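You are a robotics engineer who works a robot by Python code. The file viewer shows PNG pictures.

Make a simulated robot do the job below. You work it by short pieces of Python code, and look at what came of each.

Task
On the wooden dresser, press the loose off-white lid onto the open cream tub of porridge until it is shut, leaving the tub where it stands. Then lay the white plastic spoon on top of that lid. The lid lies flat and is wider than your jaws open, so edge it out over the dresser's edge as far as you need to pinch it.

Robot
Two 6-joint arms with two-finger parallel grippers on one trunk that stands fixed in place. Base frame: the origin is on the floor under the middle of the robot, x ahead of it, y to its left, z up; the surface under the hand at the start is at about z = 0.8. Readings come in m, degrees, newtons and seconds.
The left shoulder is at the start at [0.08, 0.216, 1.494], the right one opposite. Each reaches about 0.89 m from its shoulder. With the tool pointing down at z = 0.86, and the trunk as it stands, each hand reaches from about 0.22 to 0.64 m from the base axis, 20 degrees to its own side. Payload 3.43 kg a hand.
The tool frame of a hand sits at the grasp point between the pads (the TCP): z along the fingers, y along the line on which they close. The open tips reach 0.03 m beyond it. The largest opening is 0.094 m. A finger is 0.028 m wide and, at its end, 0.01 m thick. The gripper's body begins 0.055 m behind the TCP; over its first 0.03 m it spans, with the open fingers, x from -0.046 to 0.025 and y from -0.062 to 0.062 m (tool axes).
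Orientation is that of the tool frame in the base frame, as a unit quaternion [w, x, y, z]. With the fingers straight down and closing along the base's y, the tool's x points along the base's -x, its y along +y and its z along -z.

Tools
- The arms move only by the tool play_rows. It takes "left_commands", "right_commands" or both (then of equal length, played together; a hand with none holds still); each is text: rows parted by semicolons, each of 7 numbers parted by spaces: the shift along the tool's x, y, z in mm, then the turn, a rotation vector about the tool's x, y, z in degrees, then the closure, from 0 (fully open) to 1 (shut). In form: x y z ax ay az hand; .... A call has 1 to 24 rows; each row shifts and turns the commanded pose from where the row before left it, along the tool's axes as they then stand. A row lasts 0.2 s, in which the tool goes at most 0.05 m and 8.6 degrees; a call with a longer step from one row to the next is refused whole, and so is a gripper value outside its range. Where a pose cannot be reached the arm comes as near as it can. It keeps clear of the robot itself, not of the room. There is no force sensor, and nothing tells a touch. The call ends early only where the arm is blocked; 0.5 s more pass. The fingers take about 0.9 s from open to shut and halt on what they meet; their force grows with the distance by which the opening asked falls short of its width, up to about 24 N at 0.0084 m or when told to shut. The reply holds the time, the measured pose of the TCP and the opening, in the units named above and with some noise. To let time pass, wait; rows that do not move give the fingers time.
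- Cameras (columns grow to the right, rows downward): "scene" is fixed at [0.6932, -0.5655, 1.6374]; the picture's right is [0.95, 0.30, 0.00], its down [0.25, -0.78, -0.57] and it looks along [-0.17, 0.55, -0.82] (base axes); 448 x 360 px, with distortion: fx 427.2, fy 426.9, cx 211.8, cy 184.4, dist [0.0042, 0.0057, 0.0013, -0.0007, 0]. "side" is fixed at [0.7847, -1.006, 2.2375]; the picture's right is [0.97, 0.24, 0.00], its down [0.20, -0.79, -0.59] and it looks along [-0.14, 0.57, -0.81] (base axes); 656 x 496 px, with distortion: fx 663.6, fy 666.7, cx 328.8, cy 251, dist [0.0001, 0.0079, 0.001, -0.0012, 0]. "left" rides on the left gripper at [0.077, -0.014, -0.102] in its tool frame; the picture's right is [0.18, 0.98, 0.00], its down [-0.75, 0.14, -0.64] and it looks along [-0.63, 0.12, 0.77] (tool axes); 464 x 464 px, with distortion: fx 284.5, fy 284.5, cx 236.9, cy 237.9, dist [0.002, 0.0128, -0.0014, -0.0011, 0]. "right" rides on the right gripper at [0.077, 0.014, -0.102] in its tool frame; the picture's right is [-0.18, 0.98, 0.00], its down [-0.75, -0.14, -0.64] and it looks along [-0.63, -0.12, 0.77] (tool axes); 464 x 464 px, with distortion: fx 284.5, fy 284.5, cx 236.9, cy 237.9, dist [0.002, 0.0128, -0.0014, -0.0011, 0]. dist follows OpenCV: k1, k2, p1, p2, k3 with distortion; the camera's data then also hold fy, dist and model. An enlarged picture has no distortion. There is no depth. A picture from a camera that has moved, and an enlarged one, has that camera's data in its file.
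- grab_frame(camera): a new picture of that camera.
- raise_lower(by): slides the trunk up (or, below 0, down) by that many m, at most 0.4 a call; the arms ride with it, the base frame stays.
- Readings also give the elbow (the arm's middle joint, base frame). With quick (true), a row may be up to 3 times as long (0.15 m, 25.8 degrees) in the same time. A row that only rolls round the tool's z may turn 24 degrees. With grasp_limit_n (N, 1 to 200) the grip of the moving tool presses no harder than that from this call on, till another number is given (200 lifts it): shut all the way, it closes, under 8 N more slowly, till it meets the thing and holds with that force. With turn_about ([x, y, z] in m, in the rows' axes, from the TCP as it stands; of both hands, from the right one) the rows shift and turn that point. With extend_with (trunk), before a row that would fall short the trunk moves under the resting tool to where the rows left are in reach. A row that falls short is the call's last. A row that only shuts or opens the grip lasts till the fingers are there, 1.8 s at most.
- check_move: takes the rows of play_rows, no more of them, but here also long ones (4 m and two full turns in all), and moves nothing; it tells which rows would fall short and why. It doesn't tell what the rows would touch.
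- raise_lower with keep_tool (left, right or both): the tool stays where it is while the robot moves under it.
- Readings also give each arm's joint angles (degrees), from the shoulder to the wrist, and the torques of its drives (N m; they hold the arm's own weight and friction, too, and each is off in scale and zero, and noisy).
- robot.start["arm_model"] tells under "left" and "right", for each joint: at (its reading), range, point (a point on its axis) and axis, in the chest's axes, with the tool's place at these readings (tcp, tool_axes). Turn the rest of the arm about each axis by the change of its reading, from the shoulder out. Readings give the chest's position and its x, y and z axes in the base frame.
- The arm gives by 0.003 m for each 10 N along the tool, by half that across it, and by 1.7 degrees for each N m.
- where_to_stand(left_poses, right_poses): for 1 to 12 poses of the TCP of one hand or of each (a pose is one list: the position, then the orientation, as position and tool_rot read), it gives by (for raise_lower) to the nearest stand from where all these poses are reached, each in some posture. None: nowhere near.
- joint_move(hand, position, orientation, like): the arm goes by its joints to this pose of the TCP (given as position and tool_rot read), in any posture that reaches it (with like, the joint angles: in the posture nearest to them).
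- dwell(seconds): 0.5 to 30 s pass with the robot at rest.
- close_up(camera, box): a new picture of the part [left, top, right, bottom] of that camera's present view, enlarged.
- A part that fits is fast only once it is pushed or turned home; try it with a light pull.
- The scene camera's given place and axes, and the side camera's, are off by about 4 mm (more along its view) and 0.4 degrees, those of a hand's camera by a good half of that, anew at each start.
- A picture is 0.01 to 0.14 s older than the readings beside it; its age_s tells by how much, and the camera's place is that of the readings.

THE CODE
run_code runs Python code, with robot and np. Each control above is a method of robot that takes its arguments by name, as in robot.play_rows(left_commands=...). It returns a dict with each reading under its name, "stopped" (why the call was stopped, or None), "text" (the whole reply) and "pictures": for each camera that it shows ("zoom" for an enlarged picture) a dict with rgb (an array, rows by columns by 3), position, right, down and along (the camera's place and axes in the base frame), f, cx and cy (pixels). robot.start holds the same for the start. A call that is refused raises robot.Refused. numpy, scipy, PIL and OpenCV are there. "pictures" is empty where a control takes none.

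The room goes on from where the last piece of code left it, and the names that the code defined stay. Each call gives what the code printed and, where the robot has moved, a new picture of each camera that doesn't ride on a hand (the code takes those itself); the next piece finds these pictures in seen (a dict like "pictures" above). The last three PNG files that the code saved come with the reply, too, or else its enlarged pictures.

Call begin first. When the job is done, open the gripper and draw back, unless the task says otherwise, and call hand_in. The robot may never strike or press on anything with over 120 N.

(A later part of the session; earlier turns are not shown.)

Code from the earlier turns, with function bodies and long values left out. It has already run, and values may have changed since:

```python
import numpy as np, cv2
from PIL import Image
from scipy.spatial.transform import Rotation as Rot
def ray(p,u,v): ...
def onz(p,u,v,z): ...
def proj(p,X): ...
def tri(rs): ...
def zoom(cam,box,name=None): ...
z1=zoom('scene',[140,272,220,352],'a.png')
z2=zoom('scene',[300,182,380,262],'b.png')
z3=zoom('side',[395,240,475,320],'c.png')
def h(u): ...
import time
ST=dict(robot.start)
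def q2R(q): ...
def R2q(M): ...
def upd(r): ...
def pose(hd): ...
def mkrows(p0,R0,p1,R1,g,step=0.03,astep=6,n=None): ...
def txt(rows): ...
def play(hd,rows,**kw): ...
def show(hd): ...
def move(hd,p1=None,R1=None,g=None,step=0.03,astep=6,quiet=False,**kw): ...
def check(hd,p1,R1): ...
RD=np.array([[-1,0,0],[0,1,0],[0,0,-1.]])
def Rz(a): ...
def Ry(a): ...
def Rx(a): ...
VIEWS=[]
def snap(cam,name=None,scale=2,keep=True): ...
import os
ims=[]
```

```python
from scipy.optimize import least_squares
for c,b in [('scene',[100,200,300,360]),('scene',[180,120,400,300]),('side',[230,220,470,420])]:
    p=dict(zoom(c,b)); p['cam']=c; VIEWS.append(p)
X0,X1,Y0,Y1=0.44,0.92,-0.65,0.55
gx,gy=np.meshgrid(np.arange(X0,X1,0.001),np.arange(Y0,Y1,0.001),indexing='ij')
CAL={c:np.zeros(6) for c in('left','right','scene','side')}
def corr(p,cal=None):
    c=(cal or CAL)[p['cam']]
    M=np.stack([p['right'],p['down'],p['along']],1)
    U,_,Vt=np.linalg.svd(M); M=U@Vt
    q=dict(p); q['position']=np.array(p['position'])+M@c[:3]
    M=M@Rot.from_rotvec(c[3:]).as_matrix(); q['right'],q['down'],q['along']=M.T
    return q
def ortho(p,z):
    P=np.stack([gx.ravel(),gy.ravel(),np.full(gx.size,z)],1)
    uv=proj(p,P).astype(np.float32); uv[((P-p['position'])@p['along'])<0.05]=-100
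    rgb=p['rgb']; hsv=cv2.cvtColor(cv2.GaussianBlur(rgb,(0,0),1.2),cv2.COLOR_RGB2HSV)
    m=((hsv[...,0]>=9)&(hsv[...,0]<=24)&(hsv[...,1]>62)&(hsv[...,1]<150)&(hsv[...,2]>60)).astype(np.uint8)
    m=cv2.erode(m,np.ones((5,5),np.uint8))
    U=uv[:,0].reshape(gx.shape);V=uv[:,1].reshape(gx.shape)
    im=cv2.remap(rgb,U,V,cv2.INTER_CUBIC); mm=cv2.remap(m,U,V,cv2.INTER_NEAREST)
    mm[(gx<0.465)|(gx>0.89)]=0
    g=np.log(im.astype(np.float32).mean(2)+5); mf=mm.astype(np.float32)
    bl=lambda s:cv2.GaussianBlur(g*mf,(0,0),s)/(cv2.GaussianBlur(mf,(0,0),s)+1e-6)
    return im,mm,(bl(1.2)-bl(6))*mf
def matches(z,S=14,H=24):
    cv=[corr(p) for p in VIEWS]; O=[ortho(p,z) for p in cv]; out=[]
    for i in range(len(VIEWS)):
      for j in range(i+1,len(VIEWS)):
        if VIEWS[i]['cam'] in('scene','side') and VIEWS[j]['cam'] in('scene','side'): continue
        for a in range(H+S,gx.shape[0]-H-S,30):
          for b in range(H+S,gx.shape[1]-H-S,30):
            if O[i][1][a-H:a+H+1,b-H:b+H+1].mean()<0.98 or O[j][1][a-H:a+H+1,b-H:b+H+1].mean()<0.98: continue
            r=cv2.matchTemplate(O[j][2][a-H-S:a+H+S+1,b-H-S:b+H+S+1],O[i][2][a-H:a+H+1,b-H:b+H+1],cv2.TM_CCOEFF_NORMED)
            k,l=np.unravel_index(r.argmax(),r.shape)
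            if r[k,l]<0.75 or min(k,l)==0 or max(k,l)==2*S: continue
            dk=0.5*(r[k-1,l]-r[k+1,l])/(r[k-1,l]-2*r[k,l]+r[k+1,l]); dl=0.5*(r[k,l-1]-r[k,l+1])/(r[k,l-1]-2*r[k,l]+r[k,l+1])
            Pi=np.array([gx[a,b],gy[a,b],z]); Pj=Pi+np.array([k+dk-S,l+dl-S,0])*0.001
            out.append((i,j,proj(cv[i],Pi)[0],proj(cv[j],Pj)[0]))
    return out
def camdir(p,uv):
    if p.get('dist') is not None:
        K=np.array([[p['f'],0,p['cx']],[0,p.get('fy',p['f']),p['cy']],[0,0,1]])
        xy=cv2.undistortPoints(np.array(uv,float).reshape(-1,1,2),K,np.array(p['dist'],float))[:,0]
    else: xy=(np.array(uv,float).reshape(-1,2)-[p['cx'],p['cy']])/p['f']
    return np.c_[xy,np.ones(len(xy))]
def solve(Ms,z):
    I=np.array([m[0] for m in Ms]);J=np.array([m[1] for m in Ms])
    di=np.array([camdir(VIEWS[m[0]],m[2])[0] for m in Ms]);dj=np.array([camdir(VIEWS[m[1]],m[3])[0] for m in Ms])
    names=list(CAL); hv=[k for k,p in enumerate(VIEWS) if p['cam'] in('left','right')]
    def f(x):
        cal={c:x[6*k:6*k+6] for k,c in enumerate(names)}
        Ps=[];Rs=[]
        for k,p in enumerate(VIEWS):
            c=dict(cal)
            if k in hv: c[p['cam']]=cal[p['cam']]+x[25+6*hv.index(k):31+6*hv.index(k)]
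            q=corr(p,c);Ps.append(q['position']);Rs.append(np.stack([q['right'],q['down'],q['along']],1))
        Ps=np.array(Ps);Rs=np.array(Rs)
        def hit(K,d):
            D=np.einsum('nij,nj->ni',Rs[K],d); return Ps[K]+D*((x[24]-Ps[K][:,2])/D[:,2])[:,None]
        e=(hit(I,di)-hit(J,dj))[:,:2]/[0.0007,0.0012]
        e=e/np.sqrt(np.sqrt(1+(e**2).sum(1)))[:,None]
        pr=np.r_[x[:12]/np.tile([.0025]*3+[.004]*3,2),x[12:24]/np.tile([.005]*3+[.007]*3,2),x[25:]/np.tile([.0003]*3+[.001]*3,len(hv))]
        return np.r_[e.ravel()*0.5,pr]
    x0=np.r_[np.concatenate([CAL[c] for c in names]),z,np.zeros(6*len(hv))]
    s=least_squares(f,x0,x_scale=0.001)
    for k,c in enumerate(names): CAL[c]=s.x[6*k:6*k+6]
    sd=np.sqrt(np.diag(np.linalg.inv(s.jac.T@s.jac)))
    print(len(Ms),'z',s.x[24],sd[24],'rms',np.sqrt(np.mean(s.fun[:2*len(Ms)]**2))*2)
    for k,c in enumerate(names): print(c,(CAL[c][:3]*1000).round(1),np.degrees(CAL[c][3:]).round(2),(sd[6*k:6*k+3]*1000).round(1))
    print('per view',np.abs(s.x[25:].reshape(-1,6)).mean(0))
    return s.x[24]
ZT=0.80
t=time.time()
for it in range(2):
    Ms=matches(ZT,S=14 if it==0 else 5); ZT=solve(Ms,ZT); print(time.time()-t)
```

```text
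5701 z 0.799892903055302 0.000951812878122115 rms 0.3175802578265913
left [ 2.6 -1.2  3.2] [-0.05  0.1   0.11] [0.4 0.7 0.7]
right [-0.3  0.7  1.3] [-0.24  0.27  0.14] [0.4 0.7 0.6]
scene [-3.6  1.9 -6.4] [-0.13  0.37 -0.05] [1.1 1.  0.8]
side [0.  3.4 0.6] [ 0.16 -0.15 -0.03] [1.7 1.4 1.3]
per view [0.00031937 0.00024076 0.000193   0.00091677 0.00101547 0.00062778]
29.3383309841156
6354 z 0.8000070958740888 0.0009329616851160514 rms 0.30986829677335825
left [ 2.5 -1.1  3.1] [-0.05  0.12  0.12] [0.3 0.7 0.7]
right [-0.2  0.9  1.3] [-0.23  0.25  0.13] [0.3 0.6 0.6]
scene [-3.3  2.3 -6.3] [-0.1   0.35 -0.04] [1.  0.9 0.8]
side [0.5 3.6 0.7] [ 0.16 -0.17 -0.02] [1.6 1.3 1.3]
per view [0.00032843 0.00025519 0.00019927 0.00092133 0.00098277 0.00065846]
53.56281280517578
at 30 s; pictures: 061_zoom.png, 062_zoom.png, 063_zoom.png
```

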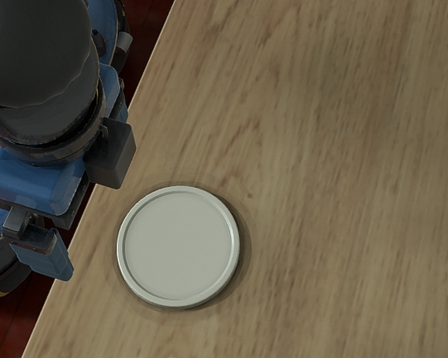

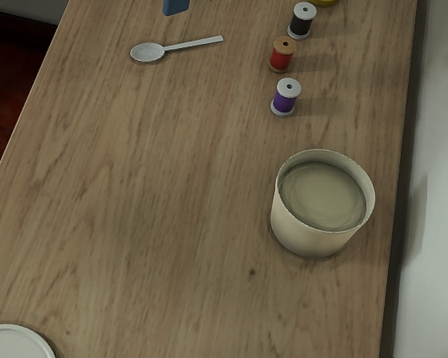

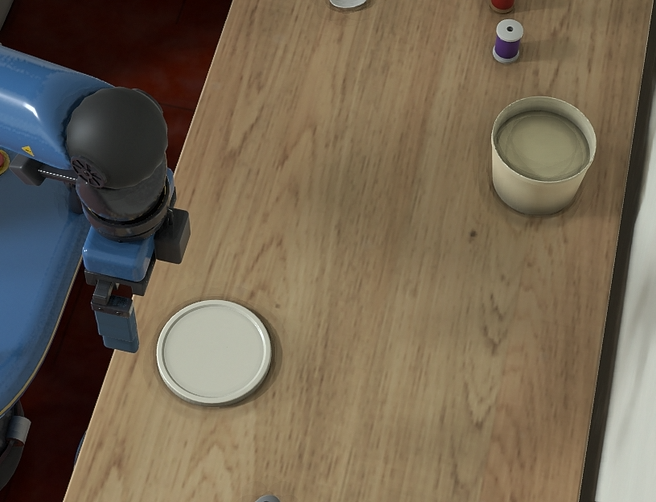

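```python
z1['cam']='scene';z2['cam']='scene';z3['cam']='side'
print([(i,p['cam']) for i,p in enumerate(VIEWS)])
def circ(c,r,n=120,nrm=None):
    t=np.linspace(0,2*np.pi,n,endpoint=False)
    P=np.c_[r*np.cos(t),r*np.sin(t),0*t]
    if nrm is not None:
        nrm=np.array(nrm)/np.linalg.norm(nrm); ax=np.cross([0,0,1],nrm); s=np.linalg.norm(ax)
        if s>1e-9: P=P@Rot.from_rotvec(ax/s*np.arcsin(s)).as_matrix().T
    return P+c
def fitcirc(obs,x0):
    def f(x):
        e=[]
        for p,pts in obs:
            q=corr(p)
            for u,v in pts: e.append(np.linalg.norm(onz(q,u,v,x[2])[:2]-x[:2])-x[3])
        return np.array(e)*1000
    s=least_squares(f,x0,x_scale=0.001); print(s.x.round(4),'rms mm',np.sqrt(np.mean(s.fun**2)).round(2)); return s.x
H=lambda pts:[(h(u),h(v)) for u,v in pts]
tub=fitcirc([(z2,[(215,58),(340,168),(245,245),(117,137),(160,213),(300,91),(150,77)]),(z3,[(325,115),(463,229),(340,329),(201,213),(240,293),(425,152)]),
 (VIEWS[5],H([(696,212),(570,324),(474,258),(615,149),(520,181)])),(VIEWS[6],H([(708,252),(582,362),(497,290),(615,184)]))],[0.82,-0.06,0.89,0.055])
def overlay(p,curves,box=None,size=700,cols=[(255,0,0),(0,255,0),(0,128,255),(255,0,255),(255,255,0),(0,255,255)],raw=False):
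    q=p if raw else corr(p)
    uv=[proj(q,c) for c in curves]
    if box is None:
        a=np.vstack(uv); c=(a.min(0)+a.max(0))/2; w=(a.max(0)-a.min(0)).max()*0.65; box=[c[0]-w,c[1]-w,c[0]+w,c[1]+w]
    s=size/(box[2]-box[0]); M=np.array([[s,0,-box[0]*s],[0,s,-box[1]*s]])
    im=cv2.warpAffine(p['rgb'],M,(size,int(round((box[3]-box[1])*s))),flags=cv2.INTER_CUBIC)
    for k,a in enumerate(uv):
        for u,v in a: cv2.circle(im,(int(round((u-box[0])*s*16)),int(round((v-box[1])*s*16))),18,cols[k%len(cols)],-1,cv2.LINE_AA,4)
    return im
def sheet(ims,name,nc=3):
    hh=max(i.shape[0] for i in ims); ww=max(i.shape[1] for i in ims)
    ims=[np.pad(i,((0,hh-i.shape[0]),(0,ww-i.shape[1]),(0,0))) for i in ims]
    while len(ims)%nc: ims.append(ims[0]*0)
    Image.fromarray(np.vstack([np.hstack(ims[i:i+nc]) for i in range(0,len(ims),nc)])).save(name)
cs=[circ(tub[:3],tub[3],48),circ([tub[0],tub[1],0.8],0.048,48)]
sheet([overlay(p,cs,size=480) for p in [z2,z3,VIEWS[5],VIEWS[6],VIEWS[18],VIEWS[19]]],'a.png')
lid=fitcirc([(z1,[(222,49),(345,165),(99,185),(130,262),(300,80)]),(VIEWS[0],H([(487,48),(583,152),(485,266),(391,158)])),(VIEWS[10],[(665-464,78),(731-464,140),(675-464,193),(613-464,132)]),(VIEWS[12],[(205,484-464),(274,558-464),(213,626-464),(146,553-464)])],[0.547,-0.32,0.81,0.056])
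cs=[circ(lid[:3],lid[3],48),circ([lid[0],lid[1],0.8],lid[3],48)]
sheet([overlay(p,cs,size=480) for p in [z1,VIEWS[0],VIEWS[10],VIEWS[11],VIEWS[12],VIEWS[-1]]],'b.png')
```

```text
[(0, 'right'), (1, 'left'), (2, 'scene'), (3, 'side'), (4, 'right'), (5, 'right'), (6, 'right'), (7, 'scene'), (8, 'side'), (9, 'right'), (10, 'right'), (11, 'right'), (12, 'right'), (13, 'scene'), (14, 'side'), (15, 'right'), (16, 'left'), (17, 'left'), (18, 'left'), (19, 'left'), (20, 'left'), (21, 'left'), (22, 'scene'), (23, 'scene'), (24, 'side')]
[ 0.8153 -0.0535  0.8749  0.0509] rms mm 0.54
[ 0.5508 -0.3204  0.8049  0.0551] rms mm 1.28
at 30 s; pictures: a.png, b.png
```

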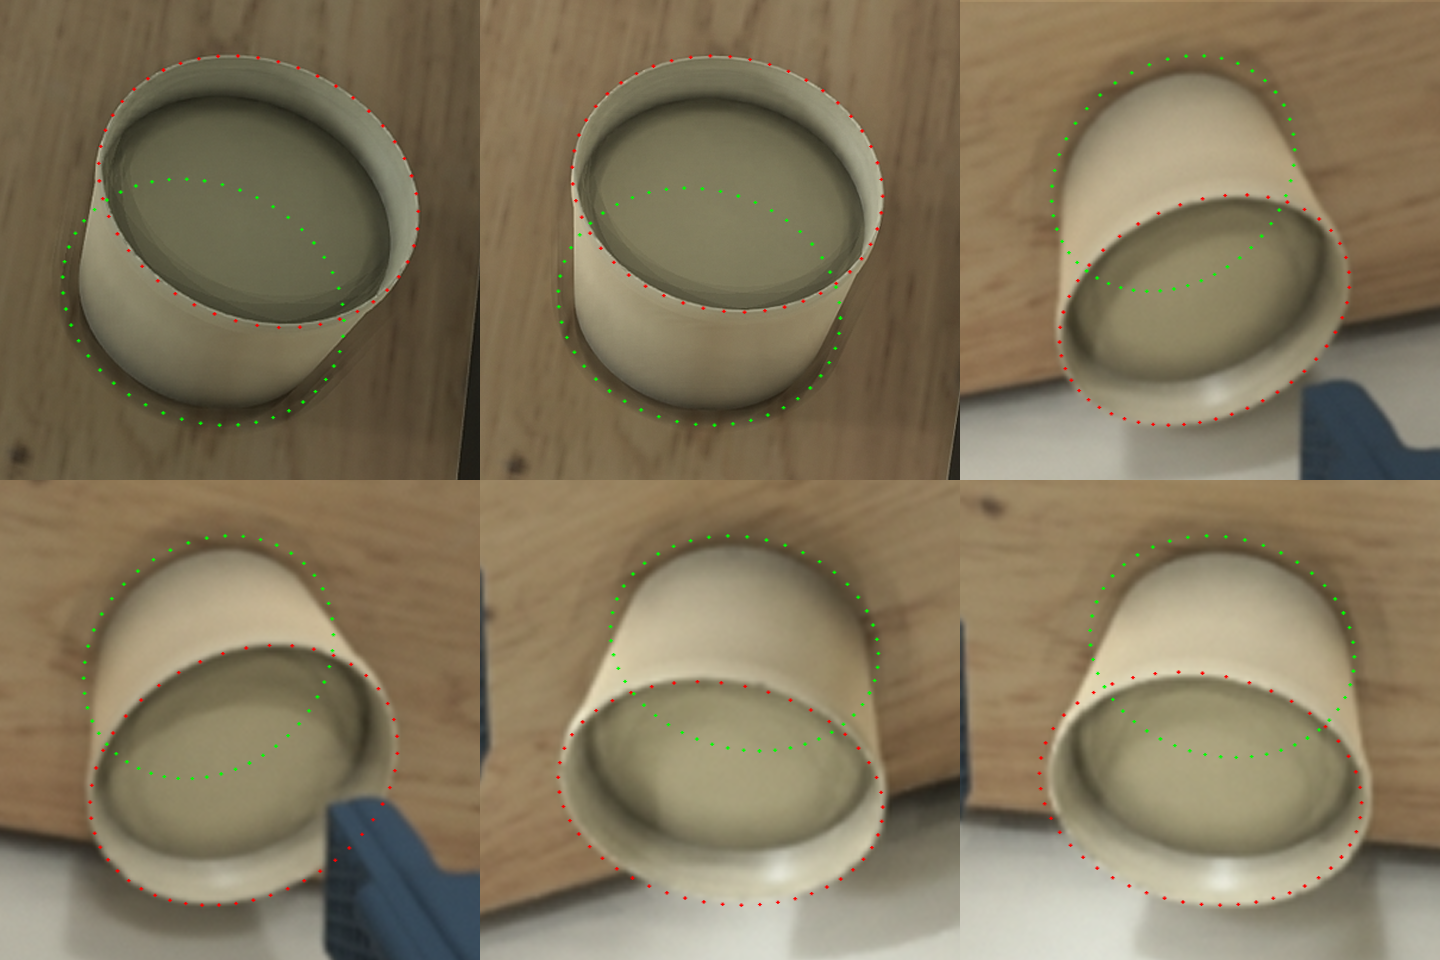

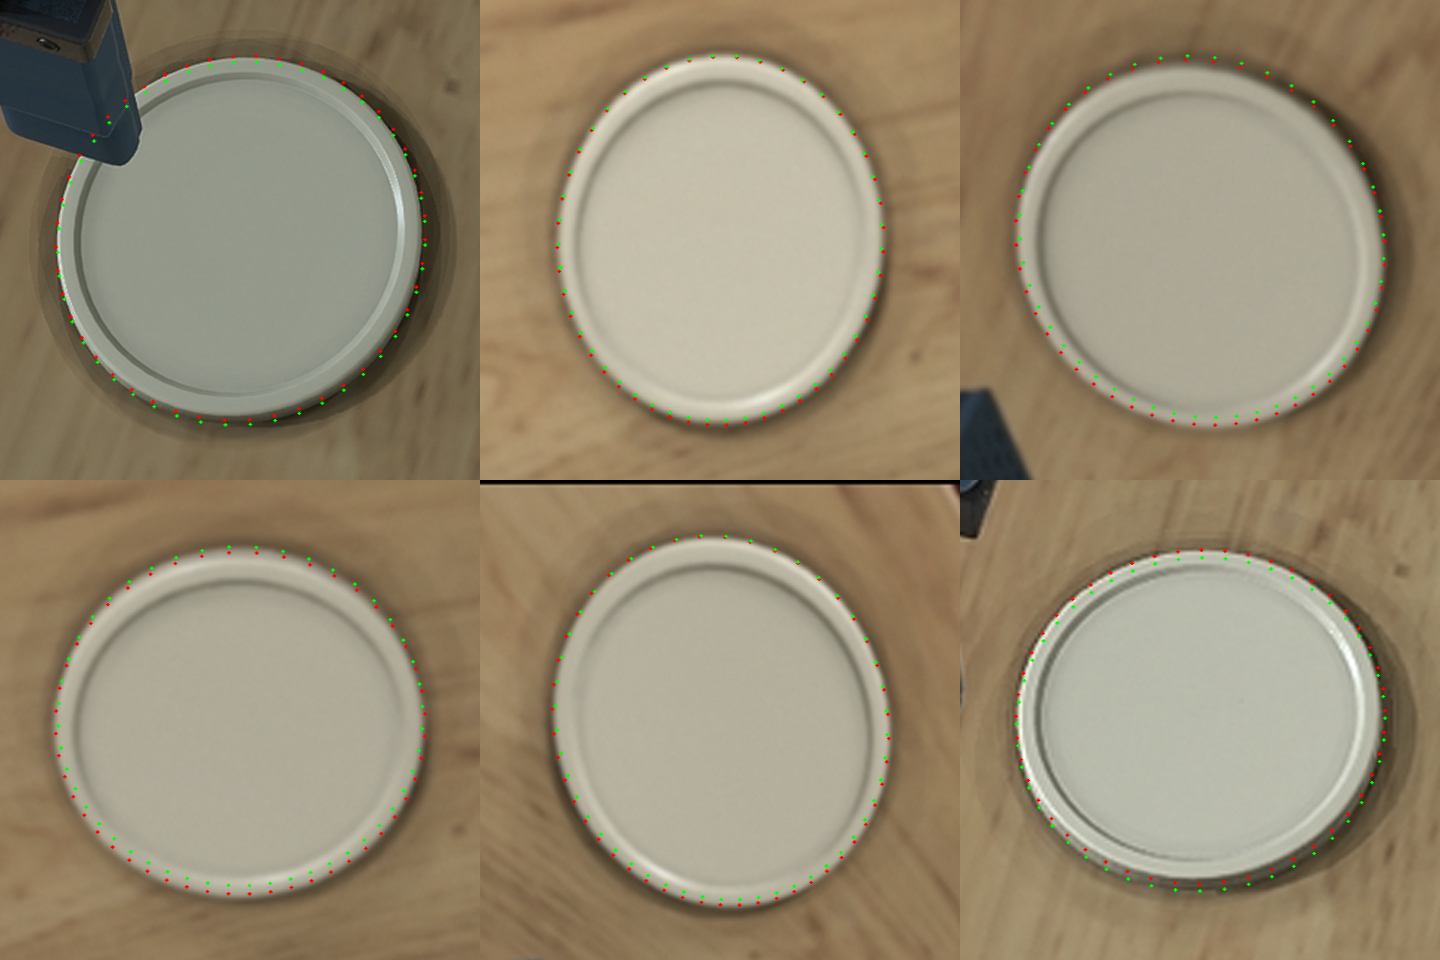

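```python
def topview(p,z,x0,x1,y0,y1,res=0.0004,grid=0.01,raw=False):
    q=p if raw else corr(p)
    xs=np.arange(x1,x0,-res); ys=np.arange(y1,y0,-res)
    A,B=np.meshgrid(xs,ys,indexing='ij')
    uv=proj(q,np.c_[A.ravel(),B.ravel(),np.full(A.size,z)]).astype(np.float32)
    im=cv2.remap(p['rgb'],uv[:,0].reshape(A.shape),uv[:,1].reshape(A.shape),cv2.INTER_CUBIC)
    if grid:
        for x in np.arange(np.ceil(x0/grid)*grid,x1,grid):
            r=int(round((x1-x)/res)); cv2.line(im,(0,r),(12,r),(0,255,255),1); cv2.putText(im,'%.2f'%x,(14,r+4),0,0.35,(0,255,255),1)
            for y in np.arange(np.ceil(y0/grid)*grid,y1,grid): cv2.circle(im,(int(round((y1-y)/res)),r),1,(0,255,255),-1)
        for y in np.arange(np.ceil(y0/grid/2)*grid*2,y1,grid*2):
            c=int(round((y1-y)/res)); cv2.putText(im,'%.2f'%y,(c-16,12),0,0.35,(0,255,255),1)
    return im
sheet([topview(VIEWS[i],0.8,0.41,0.62,-0.42,-0.24) for i in (10,11,15)],'a.png')
def RH(psi,up=1,pitch=0):
    z=np.array([1.,0,0]);y=np.array([0,0,1.*up]);x=np.cross(y,z)
    return Rz(psi)@Ry(pitch)@np.stack([x,y,z],1)
for up in (1,-1):
  for psi in (0,15):
    ps=[[0.37,-0.32,0.805]+R2q(RH(psi,up)),[0.41,-0.32,0.805]+R2q(RH(psi,up)),[0.41,-0.32,0.93]+R2q(RH(psi,up)),[0.74,-0.07,0.88]+R2q(RH(15,up)),[0.74,-0.07,0.93]+R2q(RH(15,up))]
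    print(up,psi,robot.where_to_stand(right_poses=ps)['text'])
print(robot.where_to_stand(right_poses=[[0.815,-0.0535,0.90]+R2q(RD),[0.815,-0.0535,0.96]+R2q(RD)])['text'])
print(robot.where_to_stand(left_poses=[[0.815,-0.0535,0.90]+R2q(RD),[0.815,-0.0535,0.96]+R2q(RD)])['text'])
```

```text
1 0 by: None
1 15 by: None
-1 0 by: None
-1 15 by: None
by: None
by: None
at 30 s; pictures: scene, side, a.png
```

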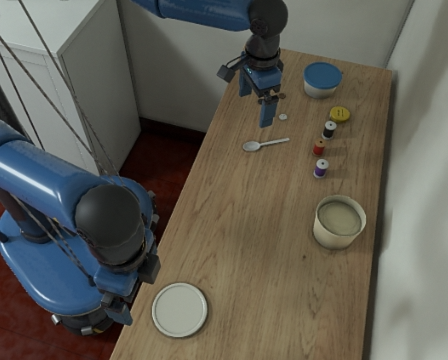

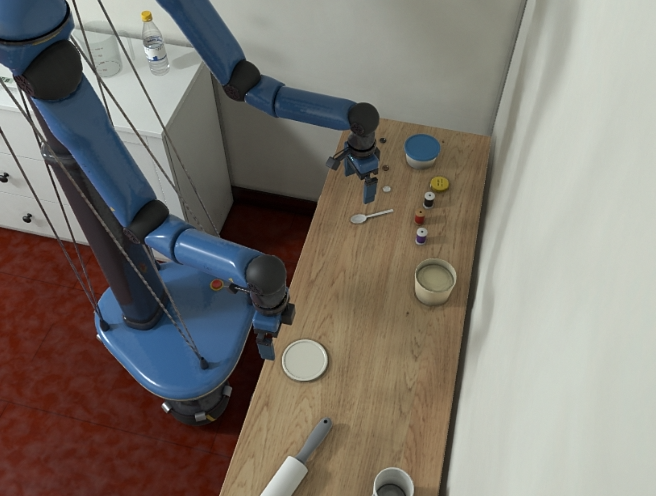

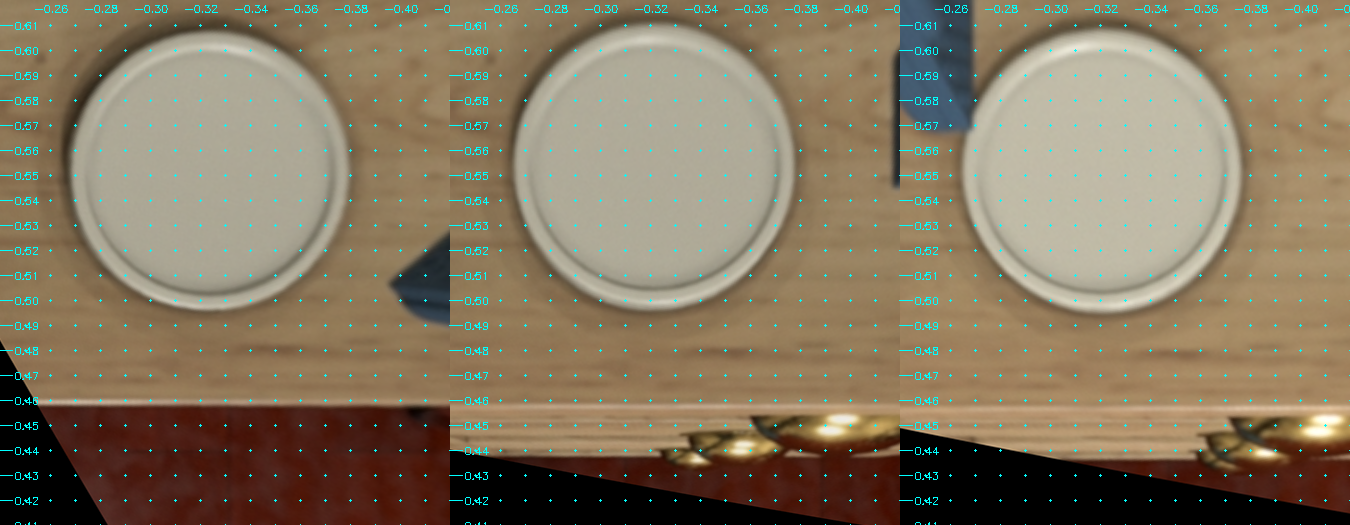

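```python
AM=robot.start['arm_model']
def fk(hd,q,cz,pts=False):
    m=AM[hd]; Rm=np.eye(3); t=np.zeros(3); P=[]
    for i in range(7):
        a=np.array(m['axis'][i]); p=np.array(m['point'][i])
        P.append(Rm@p+t+[0,0,cz])
        if np.linalg.norm(a)<0.5: continue
        Ri=Rot.from_rotvec(a/np.linalg.norm(a)*np.radians(q[i]-m['at'][i])).as_matrix()
        t=t+Rm@(p-Ri@p); Rm=Rm@Ri
    T=Rm@np.array(m['tcp'])+t+[0,0,cz]; RR=Rm@np.array(m['tool_axes']).T
    return (T,RR,np.array(P)) if pts else (T,RR)
print(fk('right',ST['right_joint angles'],ST['chest position'][2]),pose('right'))
def ik(hd,p,Rm,cz,q0):
    idx=[0,1,3,4,5,6]; rg=np.array(AM[hd]['range'])[idx]
    def f(x):
        q=np.zeros(7);q[idx]=x;T,RR=fk(hd,q,cz)
        return np.r_[(T-p)*1000,np.degrees(Rot.from_matrix(RR.T@Rm).as_rotvec())*3]
    s=least_squares(f,np.clip(np.array(q0,float)[idx],rg[:,0]+.01,rg[:,1]-.01),bounds=(rg[:,0],rg[:,1]),max_nfev=60)
    q=np.zeros(7);q[idx]=s.x
    return q,np.linalg.norm(s.fun)
def ikall(hd,p,Rm,cz,n=8):
    out=[];rs=np.random.RandomState(0);rg=np.array(AM[hd]['range'])
    for k in range(n):
        q,e=ik(hd,np.array(p),Rm,cz,rg[:,0]+(rg[:,1]-rg[:,0])*rs.uniform(.2,.8,7))
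        if e<1 and not any(np.abs(q-o).max()<3 for o in out): out.append(q)
    return out
for cz in (1.4,1.3,1.2):
  for nm,p,Rm in [('pinch0',[0.40,-0.32,0.805],RH(0)),('pinch-20',[0.40,-0.29,0.805],RH(-20)),('pinch20',[0.40,-0.35,0.805],RH(20)),('tub',[0.74,-0.07,0.88],RH(15)),('press',[0.815,-0.0535,0.91],RD),('press20',[0.805,-0.0535,0.91],Rz(12)@Ry(-20)@RD)]:
    for q in ikall('right',p,Rm,cz): print(cz,nm,q.round(0),'elbow',fk('right',q,cz,True)[2][3].round(2), robot.where_to_stand(right_poses=[list(p)+R2q(Rm)])['text'])
```

```text
(array([ 0.50041242, -0.36005227,  1.00110264]), array([[-9.99974741e-01,  1.25743794e-03,  7.27550793e-03],
       [ 1.25321647e-03,  9.99999080e-01, -7.22513472e-04],
       [-7.27640865e-03, -7.13381859e-04, -9.99975397e-01]])) (array([ 0.5007, -0.3605,  1.0003]), array([[-9.99982e-01, -5.99994e-06,  5.99994e-03],
       [ 5.99994e-06,  9.99998e-01,  1.99998e-03],
       [-5.99994e-03,  1.99998e-03, -9.99980e-01]]))
1.4 pinch0 [ 42. -15.   0.  64. -54.  56. 128.] elbow [ 0.04 -0.18  1.04] by: None
1.4 pinch0 [ 42. -15.   0.  64. 126. -56. -52.] elbow [ 0.04 -0.18  1.04] by: None
1.4 pinch-20 [  2. -19.   0.  67.  26.  45.  71.] elbow [-0.   -0.21  1.05] by: -0.2
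1.4 pinch-20 [   2.  -19.    0.   67. -154.  -45. -109.] elbow [-0.   -0.21  1.05] by: -0.2
1.4 pinch20 [ 58.  -3.   0.  53. -82.  81. 140.] elbow [ 0.09 -0.23  1.04] by: -0.5
1.4 pinch20 [ 58.  -3.   0.  53.  98. -81. -40.] elbow [ 0.09 -0.23  1.04] by: -0.5
1.3 pinch0 [ 42. -26.   0.  94. -68.  47. 149.] elbow [-0.01 -0.13  0.96] by: None
1.3 pinch0 [ 42. -26.   0.  94. 112. -47. -31.] elbow [-0.01 -0.13  0.96] by: None
1.3 pinch-20 [  2. -30.   0.  96.  39.  30.  55.] elbow [-0.07 -0.21  0.97] by: -0.2
1.3 pinch-20 [   2.  -30.    0.   96. -141.  -30. -125.] elbow [-0.07 -0.21  0.97] by: -0.2
1.3 pinch20 [ 58. -14.   0.  85. -86.  79. 161.] elbow [ 0.05 -0.17  0.94] by: -0.5
1.3 pinch20 [ 58. -14.   0.  85.  94. -79. -19.] elbow [ 0.05 -0.17  0.94] by: -0.5
1.3 tub [-11.  21.   0.  58. -19.  12. 108.] elbow [ 0.24 -0.18  0.98] by: -0.4
1.3 tub [-11.  21.   0.  58. 161. -11. -72.] elbow [ 0.24 -0.18  0.98] by: -0.4
1.2 pinch0 [ 42. -31.   0. 116. -84.  42. 172.] elbow [-0.04 -0.11  0.87] by: None
1.2 pinch0 [ 42. -31.   0. 116.  96. -42.  -8.] elbow [-0.04 -0.11  0.87] by: None
1.2 pinch-20 [  2. -36.   0. 118.  68.  20.  24.] elbow [-0.1  -0.21  0.88] by: -0.2
1.2 pinch-20 [   2.  -36.    0.  118. -113.  -20. -156.] elbow [-0.1  -0.21  0.88] by: -0.2
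1.2 pinch20 [ 58. -18.   0. 108.  90. -78.  -0.] elbow [ 0.04 -0.15  0.84] by: -0.5
1.2 tub [-11.  19.   0.  80.  23.  -9.  67.] elbow [ 0.23 -0.19  0.87] by: -0.4
1.2 tub [ -11.   19.    0.   80. -157.    9. -113.] elbow [ 0.23 -0.19  0.87] by: -0.4
1.2 press20 [-13.  70.   0.  25.  -0. -75.   1.] elbow [ 0.42 -0.14  1.11] by: None
at 30 s; pictures: scene, side
```

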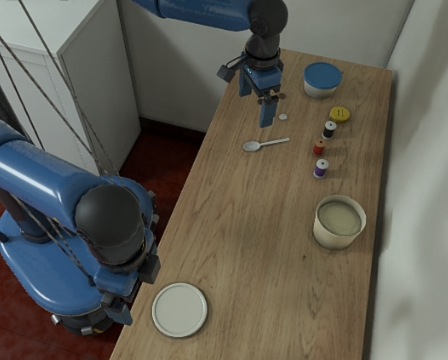

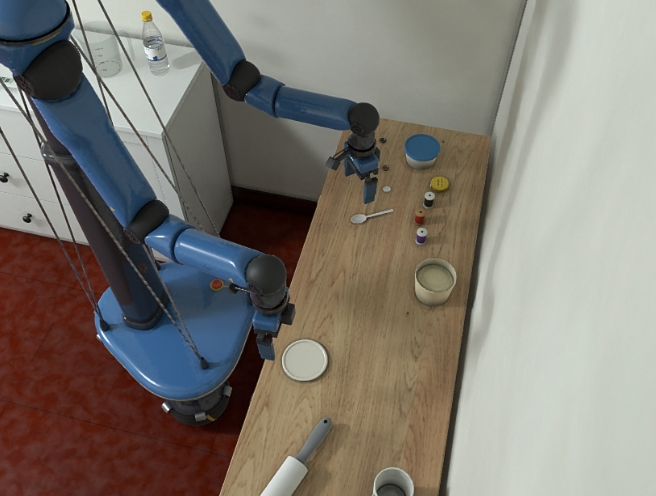

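```python
TUB=np.array([0.8153,-0.0535,0.875])
move('right',[0.632,-0.3205,0.92],RD,g=0.575)
move('right',[0.632,-0.3205,0.845],RD,step=0.015)
p=snap('right','a.png')
zs=zoom('scene',[140,250,260,350],'b.png')
zd=zoom('side',[260,300,380,400],'c.png')
```

```text
right p [ 0.6329 -0.3194  0.9199] z [ 0.    -0.004 -1.   ] y [ 0.     1.    -0.004] w 0.0403 q [10.7, 40.8, 0.0, 34.3, -0.3, -75.0, -10.5] tq [0.37, 14.62, 0.79, 7.45, 0.07, 0.1, -0.08] chest 1.492
right p [ 0.6324 -0.3221  0.8976] z [ 0.    -0.002 -1.   ] y [ 0.     1.    -0.002] w 0.0403 q [10.8, 49.5, 0.0, 12.1, -0.3, -61.5, -10.5] tq [0.11, 15.12, 1.05, 6.17, -0.01, 0.07, 0.06] chest 1.4931
at 32 s; pictures: scene, side, a.png, b.png, c.png
```

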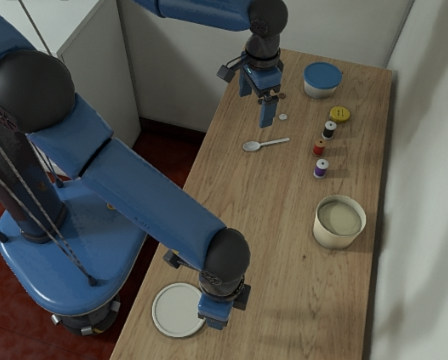

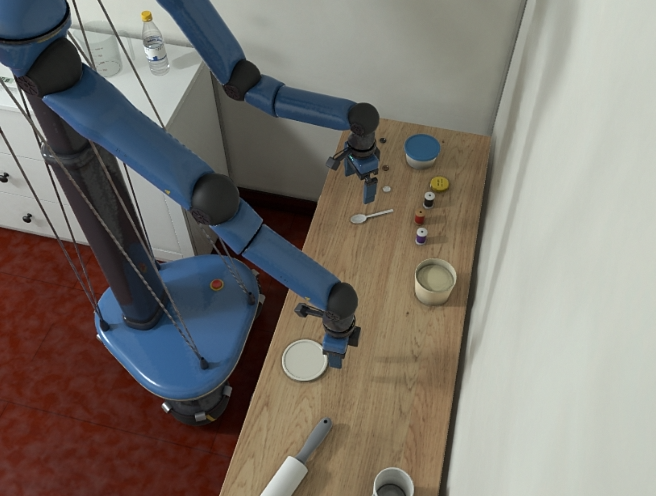

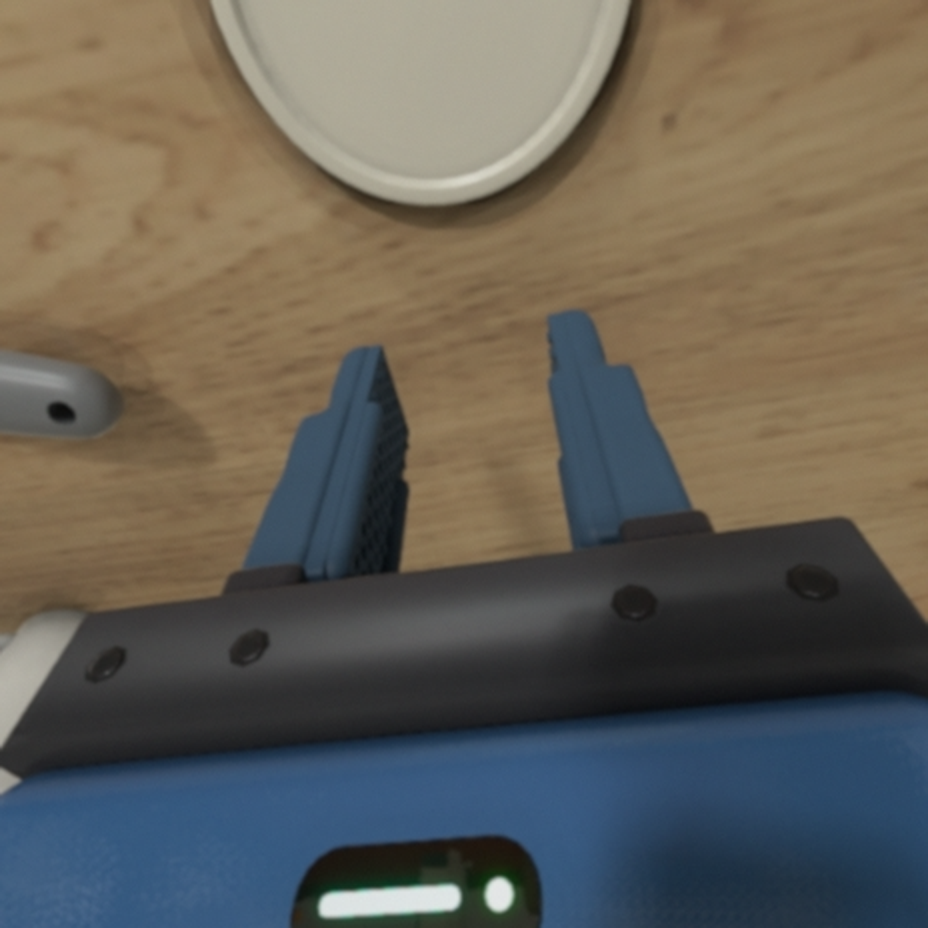

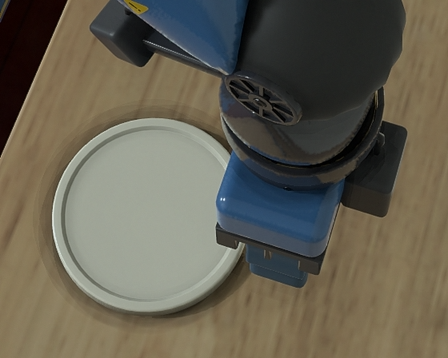

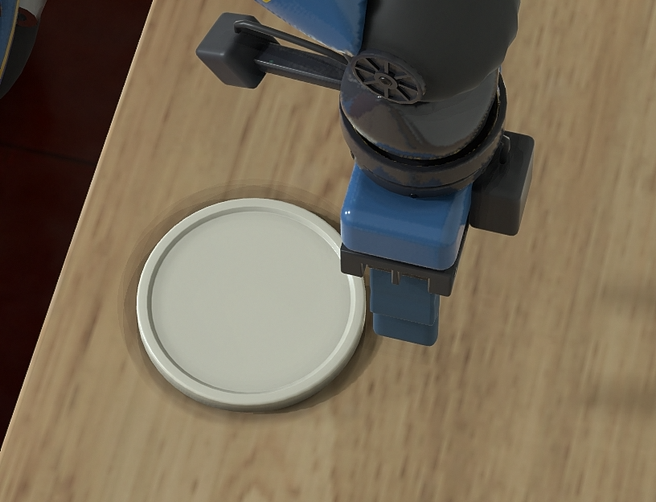

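```python
def play(hd,rows,**kw):
    r=None
    for i in range(0,len(rows),24):
        r=upd(robot.play_rows(**{hd+'_commands':txt(rows[i:i+24])},**kw))
        if r['stopped'] or 'short' in r['text'] or 'block' in r['text']:
            print('STOPPED',r['stopped'],[l for l in r['text'].split('\n') if not l.startswith(('left_','right_','chest','trunk','time'))]); break
    return r
for cz in (1.36,1.32):
  for p in ([0.632,-0.32,0.833],[0.54,-0.32,0.833],[0.54,-0.32,0.90]):
    print(cz,p,ik('right',np.array(p),RD,cz,ST['right_joint angles']))
print(check('left',[0.60,0.26,1.26],Ry(-50)@RD))
move('left',[0.58,0.14,1.06],Ry(-20)@RD)
move('left',[0.60,0.26,1.26],Ry(-50)@RD)
r=upd(robot.raise_lower(by=-0.14,keep_tool='right')); print(r['stopped']); show('left');show('right')
```

```text
1.36 [0.632, -0.32, 0.833] (array([ 1.07096025e+01,  3.68813495e+01,  0.00000000e+00,  4.99127919e+01,
        1.91009506e-03, -8.68024306e+01, -1.07097079e+01]), np.float64(1.3394291486875813e-13))
1.36 [0.54, -0.32, 0.833] (array([ 1.27858333e+01,  5.72865945e+01,  0.00000000e+00,  2.00000000e+00,
        3.42341261e-03, -7.80344178e+01, -1.27934439e+01]), np.float64(74.1750719366233))
1.36 [0.54, -0.32, 0.9] (array([ 1.27854489e+01,  6.28883804e+01,  0.00000000e+00,  2.00000000e+00,
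        2.50572123e-03, -8.91920462e+01, -1.27942724e+01]), np.float64(95.13862832421775))
1.32 [0.632, -0.32, 0.833] (array([ 1.07096610e+01,  3.59174928e+01,  0.00000000e+00,  5.88333323e+01,
        1.91372687e-03, -9.47591144e+01, -1.07095011e+01]), np.float64(4.983095150604364e-14))
1.32 [0.54, -0.32, 0.833] (array([ 1.27855874e+01,  6.06305423e+01,  0.00000000e+00,  2.00000000e+00,
        2.83460844e-03, -8.48500559e+01, -1.27939011e+01]), np.float64(87.17165160004187))
1.32 [0.54, -0.32, 0.9] (array([ 1.27849756e+01,  6.62548731e+01,  0.00000000e+00,  2.00000000e+00,
        1.54007266e-03, -9.52555665e+01, -1.27941918e+01]), np.float64(105.79203449063267))
every row is in reach
left p [0.5785 0.1407 1.0603] z [ 0.343 -0.008 -0.939] y [ 0.001  1.    -0.008] w 0.0942 q [-9.8, 15.2, 0.0, 99.5, -2.9, -94.8, 8.9] tq [-0.94, 14.14, -0.44, 6.08, 0.03, 0.37, 0.01] chest 1.4931
left p [0.599  0.2588 1.2613] z [ 0.764 -0.002 -0.645] y [0.004 1.    0.002] w 0.0942 q [6.8, 18.0, 0.0, 125.6, 5.2, -93.9, -4.2] tq [-0.83, 13.31, -0.39, 5.21, 0.05, 0.77, 0.07] chest 1.4931
None
left p [0.6009 0.2584 1.2562] z [ 0.764  0.001 -0.645] y [0.001 1.    0.003] w 0.0942 q [6.7, 18.0, 0.0, 125.4, 5.1, -93.7, -4.2] tq [-0.82, 13.36, -0.32, 4.81, 0.09, 0.8, 0.05] chest 1.4897
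right p [ 0.6324 -0.3221  0.8976] z [ 0.    -0.002 -1.   ] y [ 0.     1.    -0.002] w 0.0403 q [10.8, 54.3, 0.0, 2.5, -0.3, -56.7, -10.5] tq [0.59, 16.07, 0.47, 5.14, -0.03, 0.2, 0.03] chest 1.4897
at 37 s; pictures: scene, side
```

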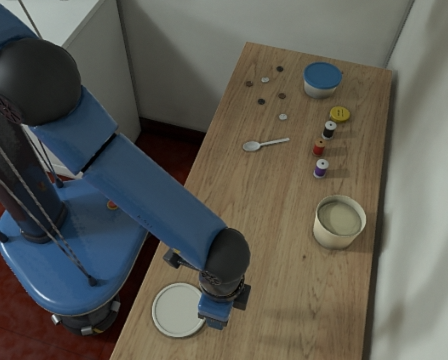

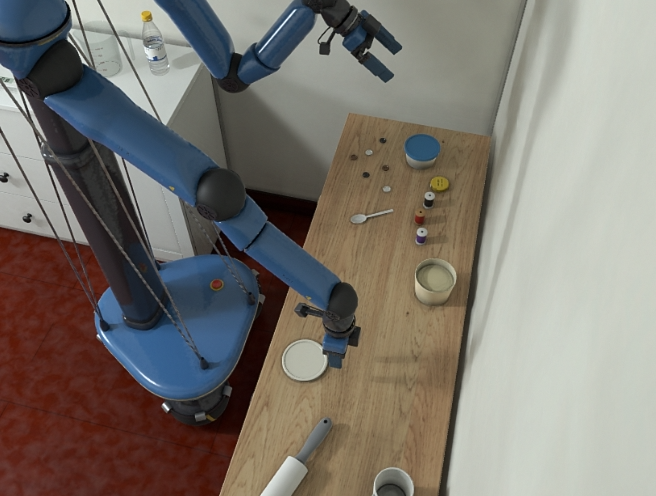

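```python
def jm(hd,p,Rm,like=None):
    kw={} if like is None else {'like':[float(x) for x in like]}
    r=upd(robot.joint_move(hand=hd,position=[float(x) for x in p],orientation=R2q(Rm),**kw)); print(r['stopped']); show(hd); return r
jm('right',[0.62,-0.32,1.07],RD,[11,35,0,70,0,-105,-11])
r=upd(robot.raise_lower(by=-0.14)); print(r['stopped']); show('left');show('right')
```

```text
None
right p [ 0.6189 -0.3202  1.0702] z [ 0.    -0.002 -1.   ] y [ 0.     1.    -0.002] w 0.0403 q [10.8, 34.6, 0.0, 73.6, -0.3, -108.1, -10.8] tq [-0.04, 14.2, 0.83, 7.5, -0.07, 0.18, 0.09] chest 1.4875
None
left p [0.5997 0.2588 1.1162] z [ 0.764  0.001 -0.645] y [0.001 1.    0.003] w 0.0942 q [6.7, 18.0, 0.0, 125.6, 5.1, -93.9, -4.2] tq [-0.76, 13.16, -0.25, 4.5, 0.12, 0.9, 0.01] chest 1.349
right p [ 0.62   -0.3196  0.9302] z [ 0.    -0.004 -1.   ] y [ 0.     1.    -0.004] w 0.0403 q [10.8, 34.6, 0.0, 73.6, -0.3, -108.1, -10.8] tq [0.78, 13.75, 1.19, 7.01, 0.03, 0.3, 0.03] chest 1.349
at 43 s; pictures: scene, side
```

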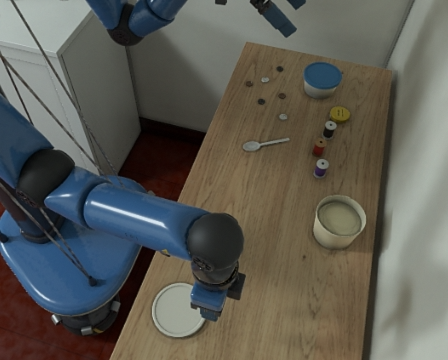

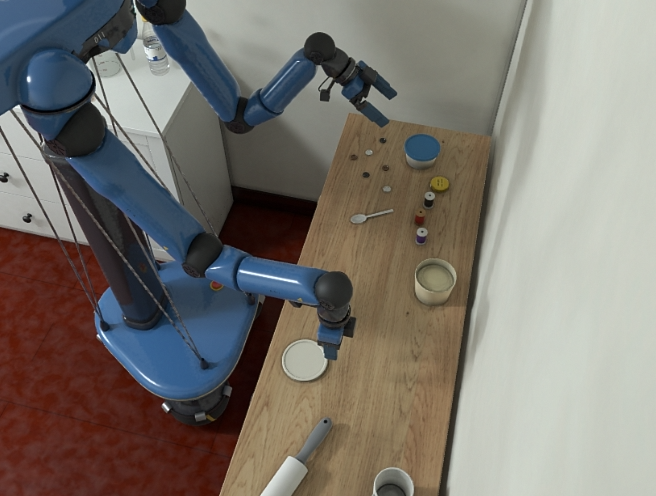

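```python
def avg(n=6,verbose=False):
    A={'left':[],'right':[]}
    for i in range(n):
        r=upd(robot.dwell(seconds=0.5))
        for hd in A: A[hd].append((r[hd+'_position'],q2R(r[hd+'_tool_rot']),r[hd+'_joint torques'],r[hd+'_gripper_width']))
    for hd in A:
        P=np.array([a[0] for a in A[hd]]); Rs=Rot.from_matrix(np.array([a[1] for a in A[hd]])); m=Rs.mean()
        ST[hd+'_position']=P.mean(0); ST[hd+'_tool_rot']=R2q(m.as_matrix()); ST[hd+'_joint torques']=np.mean([a[2] for a in A[hd]],0).round(2).tolist()
        ST[hd+'_gripper_width']=round(float(np.mean([a[3] for a in A[hd]])),4)
        if verbose: print(hd,P.std(0)*1000,np.degrees((m.inv()*Rs).as_rotvec()).std(0),np.std([a[2] for a in A[hd]],0))
move('right',[0.632,-0.3205,0.90],RD)
move('right',[0.632,-0.3205,0.842],RD,step=0.015)
avg(8,True); show('right')
print(fk('right',ST['right_joint angles'],ST['chest position'][2])[0])
p=snap('right','a.png')
zs=zoom('scene',[140,250,260,350],'b.png')
zd=zoom('side',[260,300,380,400],'c.png')
```

```text
right p [ 0.6319 -0.3214  0.8997] z [-0.004  0.002 -1.   ] y [0.004 1.    0.002] w 0.0403 q [11.0, 36.1, 0.0, 65.5, 0.2, -101.8, -10.8] tq [0.5, 13.72, 0.88, 7.79, -0.05, 0.09, 0.03] chest 1.349
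right p [ 0.6335 -0.3219  0.8406] z [ 0.002  0.008 -1.   ] y [-0.006  1.     0.008] w 0.0403 q [11.0, 36.2, 0.0, 54.8, 0.4, -90.9, -11.4] tq [0.21, 13.96, 1.29, 7.69, -0.08, 0.11, 0.03] chest 1.349
left [0.05       0.03307189 0.        ] [1.54074396e-33 7.88860905e-31 3.08148791e-33] [0.08377798 0.07171994 0.06183395 0.065      0.0183286  0.00707107
 0.01198958]
right [0.03307189 0.03307189 0.04330127] [0. 0. 0.] [0.1947715  0.1660384  0.25651511 0.21014504 0.03905125 0.02828427
 0.03603384]
right p [ 0.6332 -0.3218  0.8407] z [ 0.002  0.008 -1.   ] y [-0.006  1.     0.008] w 0.0403 q [10.9, 36.1, 0.0, 54.9, 0.4, -90.9, -11.3] tq [0.39, 14.18, 1.12, 7.65, -0.0, 0.15, 0.01] chest 1.349
[ 0.63179808 -0.3204125   0.8419039 ]
at 49 s; pictures: scene, side, a.png, b.png, c.png
```

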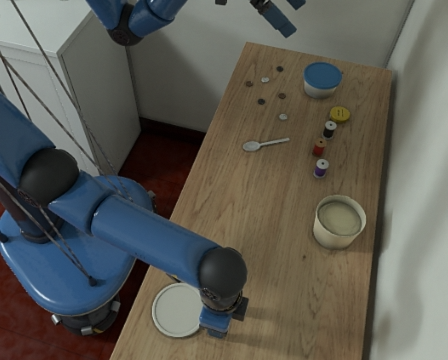

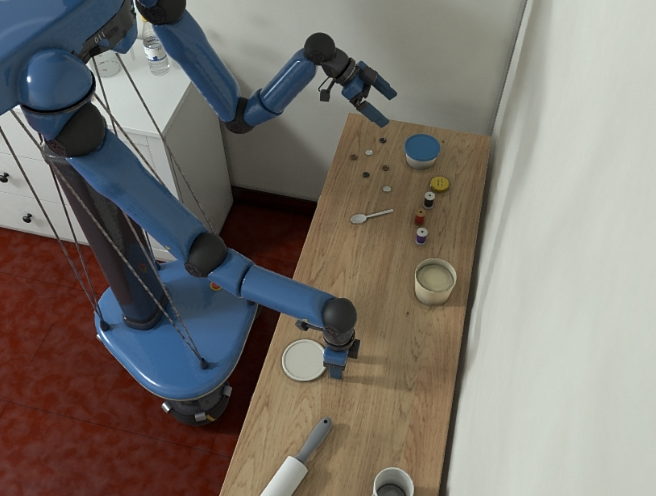

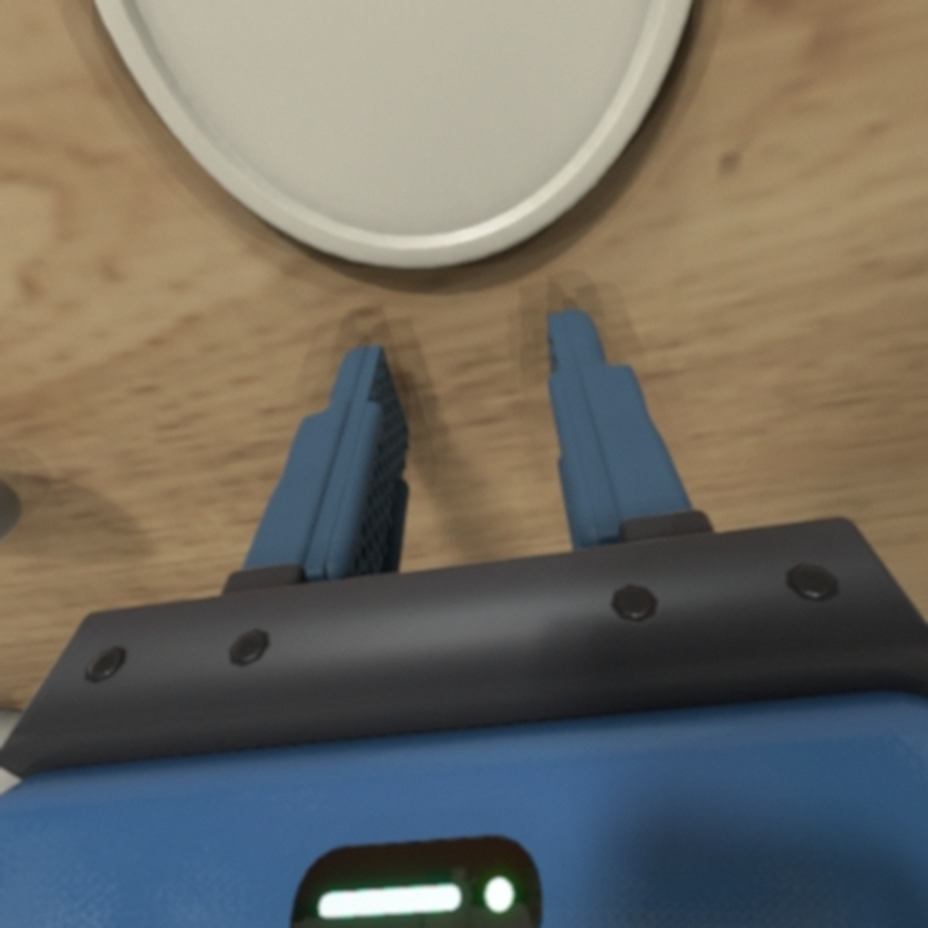

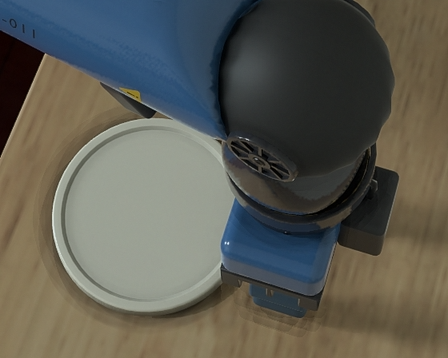

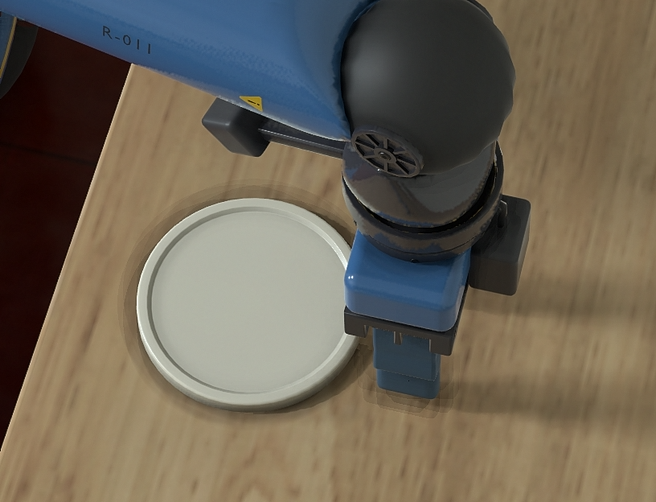

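```python
move('right',[0.630,-0.3205,0.833],RD,step=0.004)
move('right',[0.585,-0.3205,0.833],RD,step=0.004)
p=snap('right','a.png')
Image.fromarray(topview(p,0.808,0.43,0.62,-0.41,-0.23,res=0.0003)).save('b.png')
```

```text
right p [ 0.6301 -0.3182  0.8339] z [ 0.006 -0.008 -1.   ] y [ 0.002  1.    -0.008] w 0.0403 q [10.4, 35.3, 0.0, 55.1, -0.3, -90.0, -10.3] tq [0.05, 13.9, 0.95, 7.93, -0.14, 0.1, 0.04] chest 1.349
right p [ 0.5836 -0.3201  0.8337] z [-0.006  0.006 -1.   ] y [0.002 1.    0.006] w 0.0403 q [11.8, 26.6, 0.0, 69.4, 0.2, -96.2, -11.7] tq [-0.01, 12.36, 0.87, 7.52, 0.0, 0.16, 0.03] chest 1.349
at 53 s; pictures: scene, side, a.png, b.png
```

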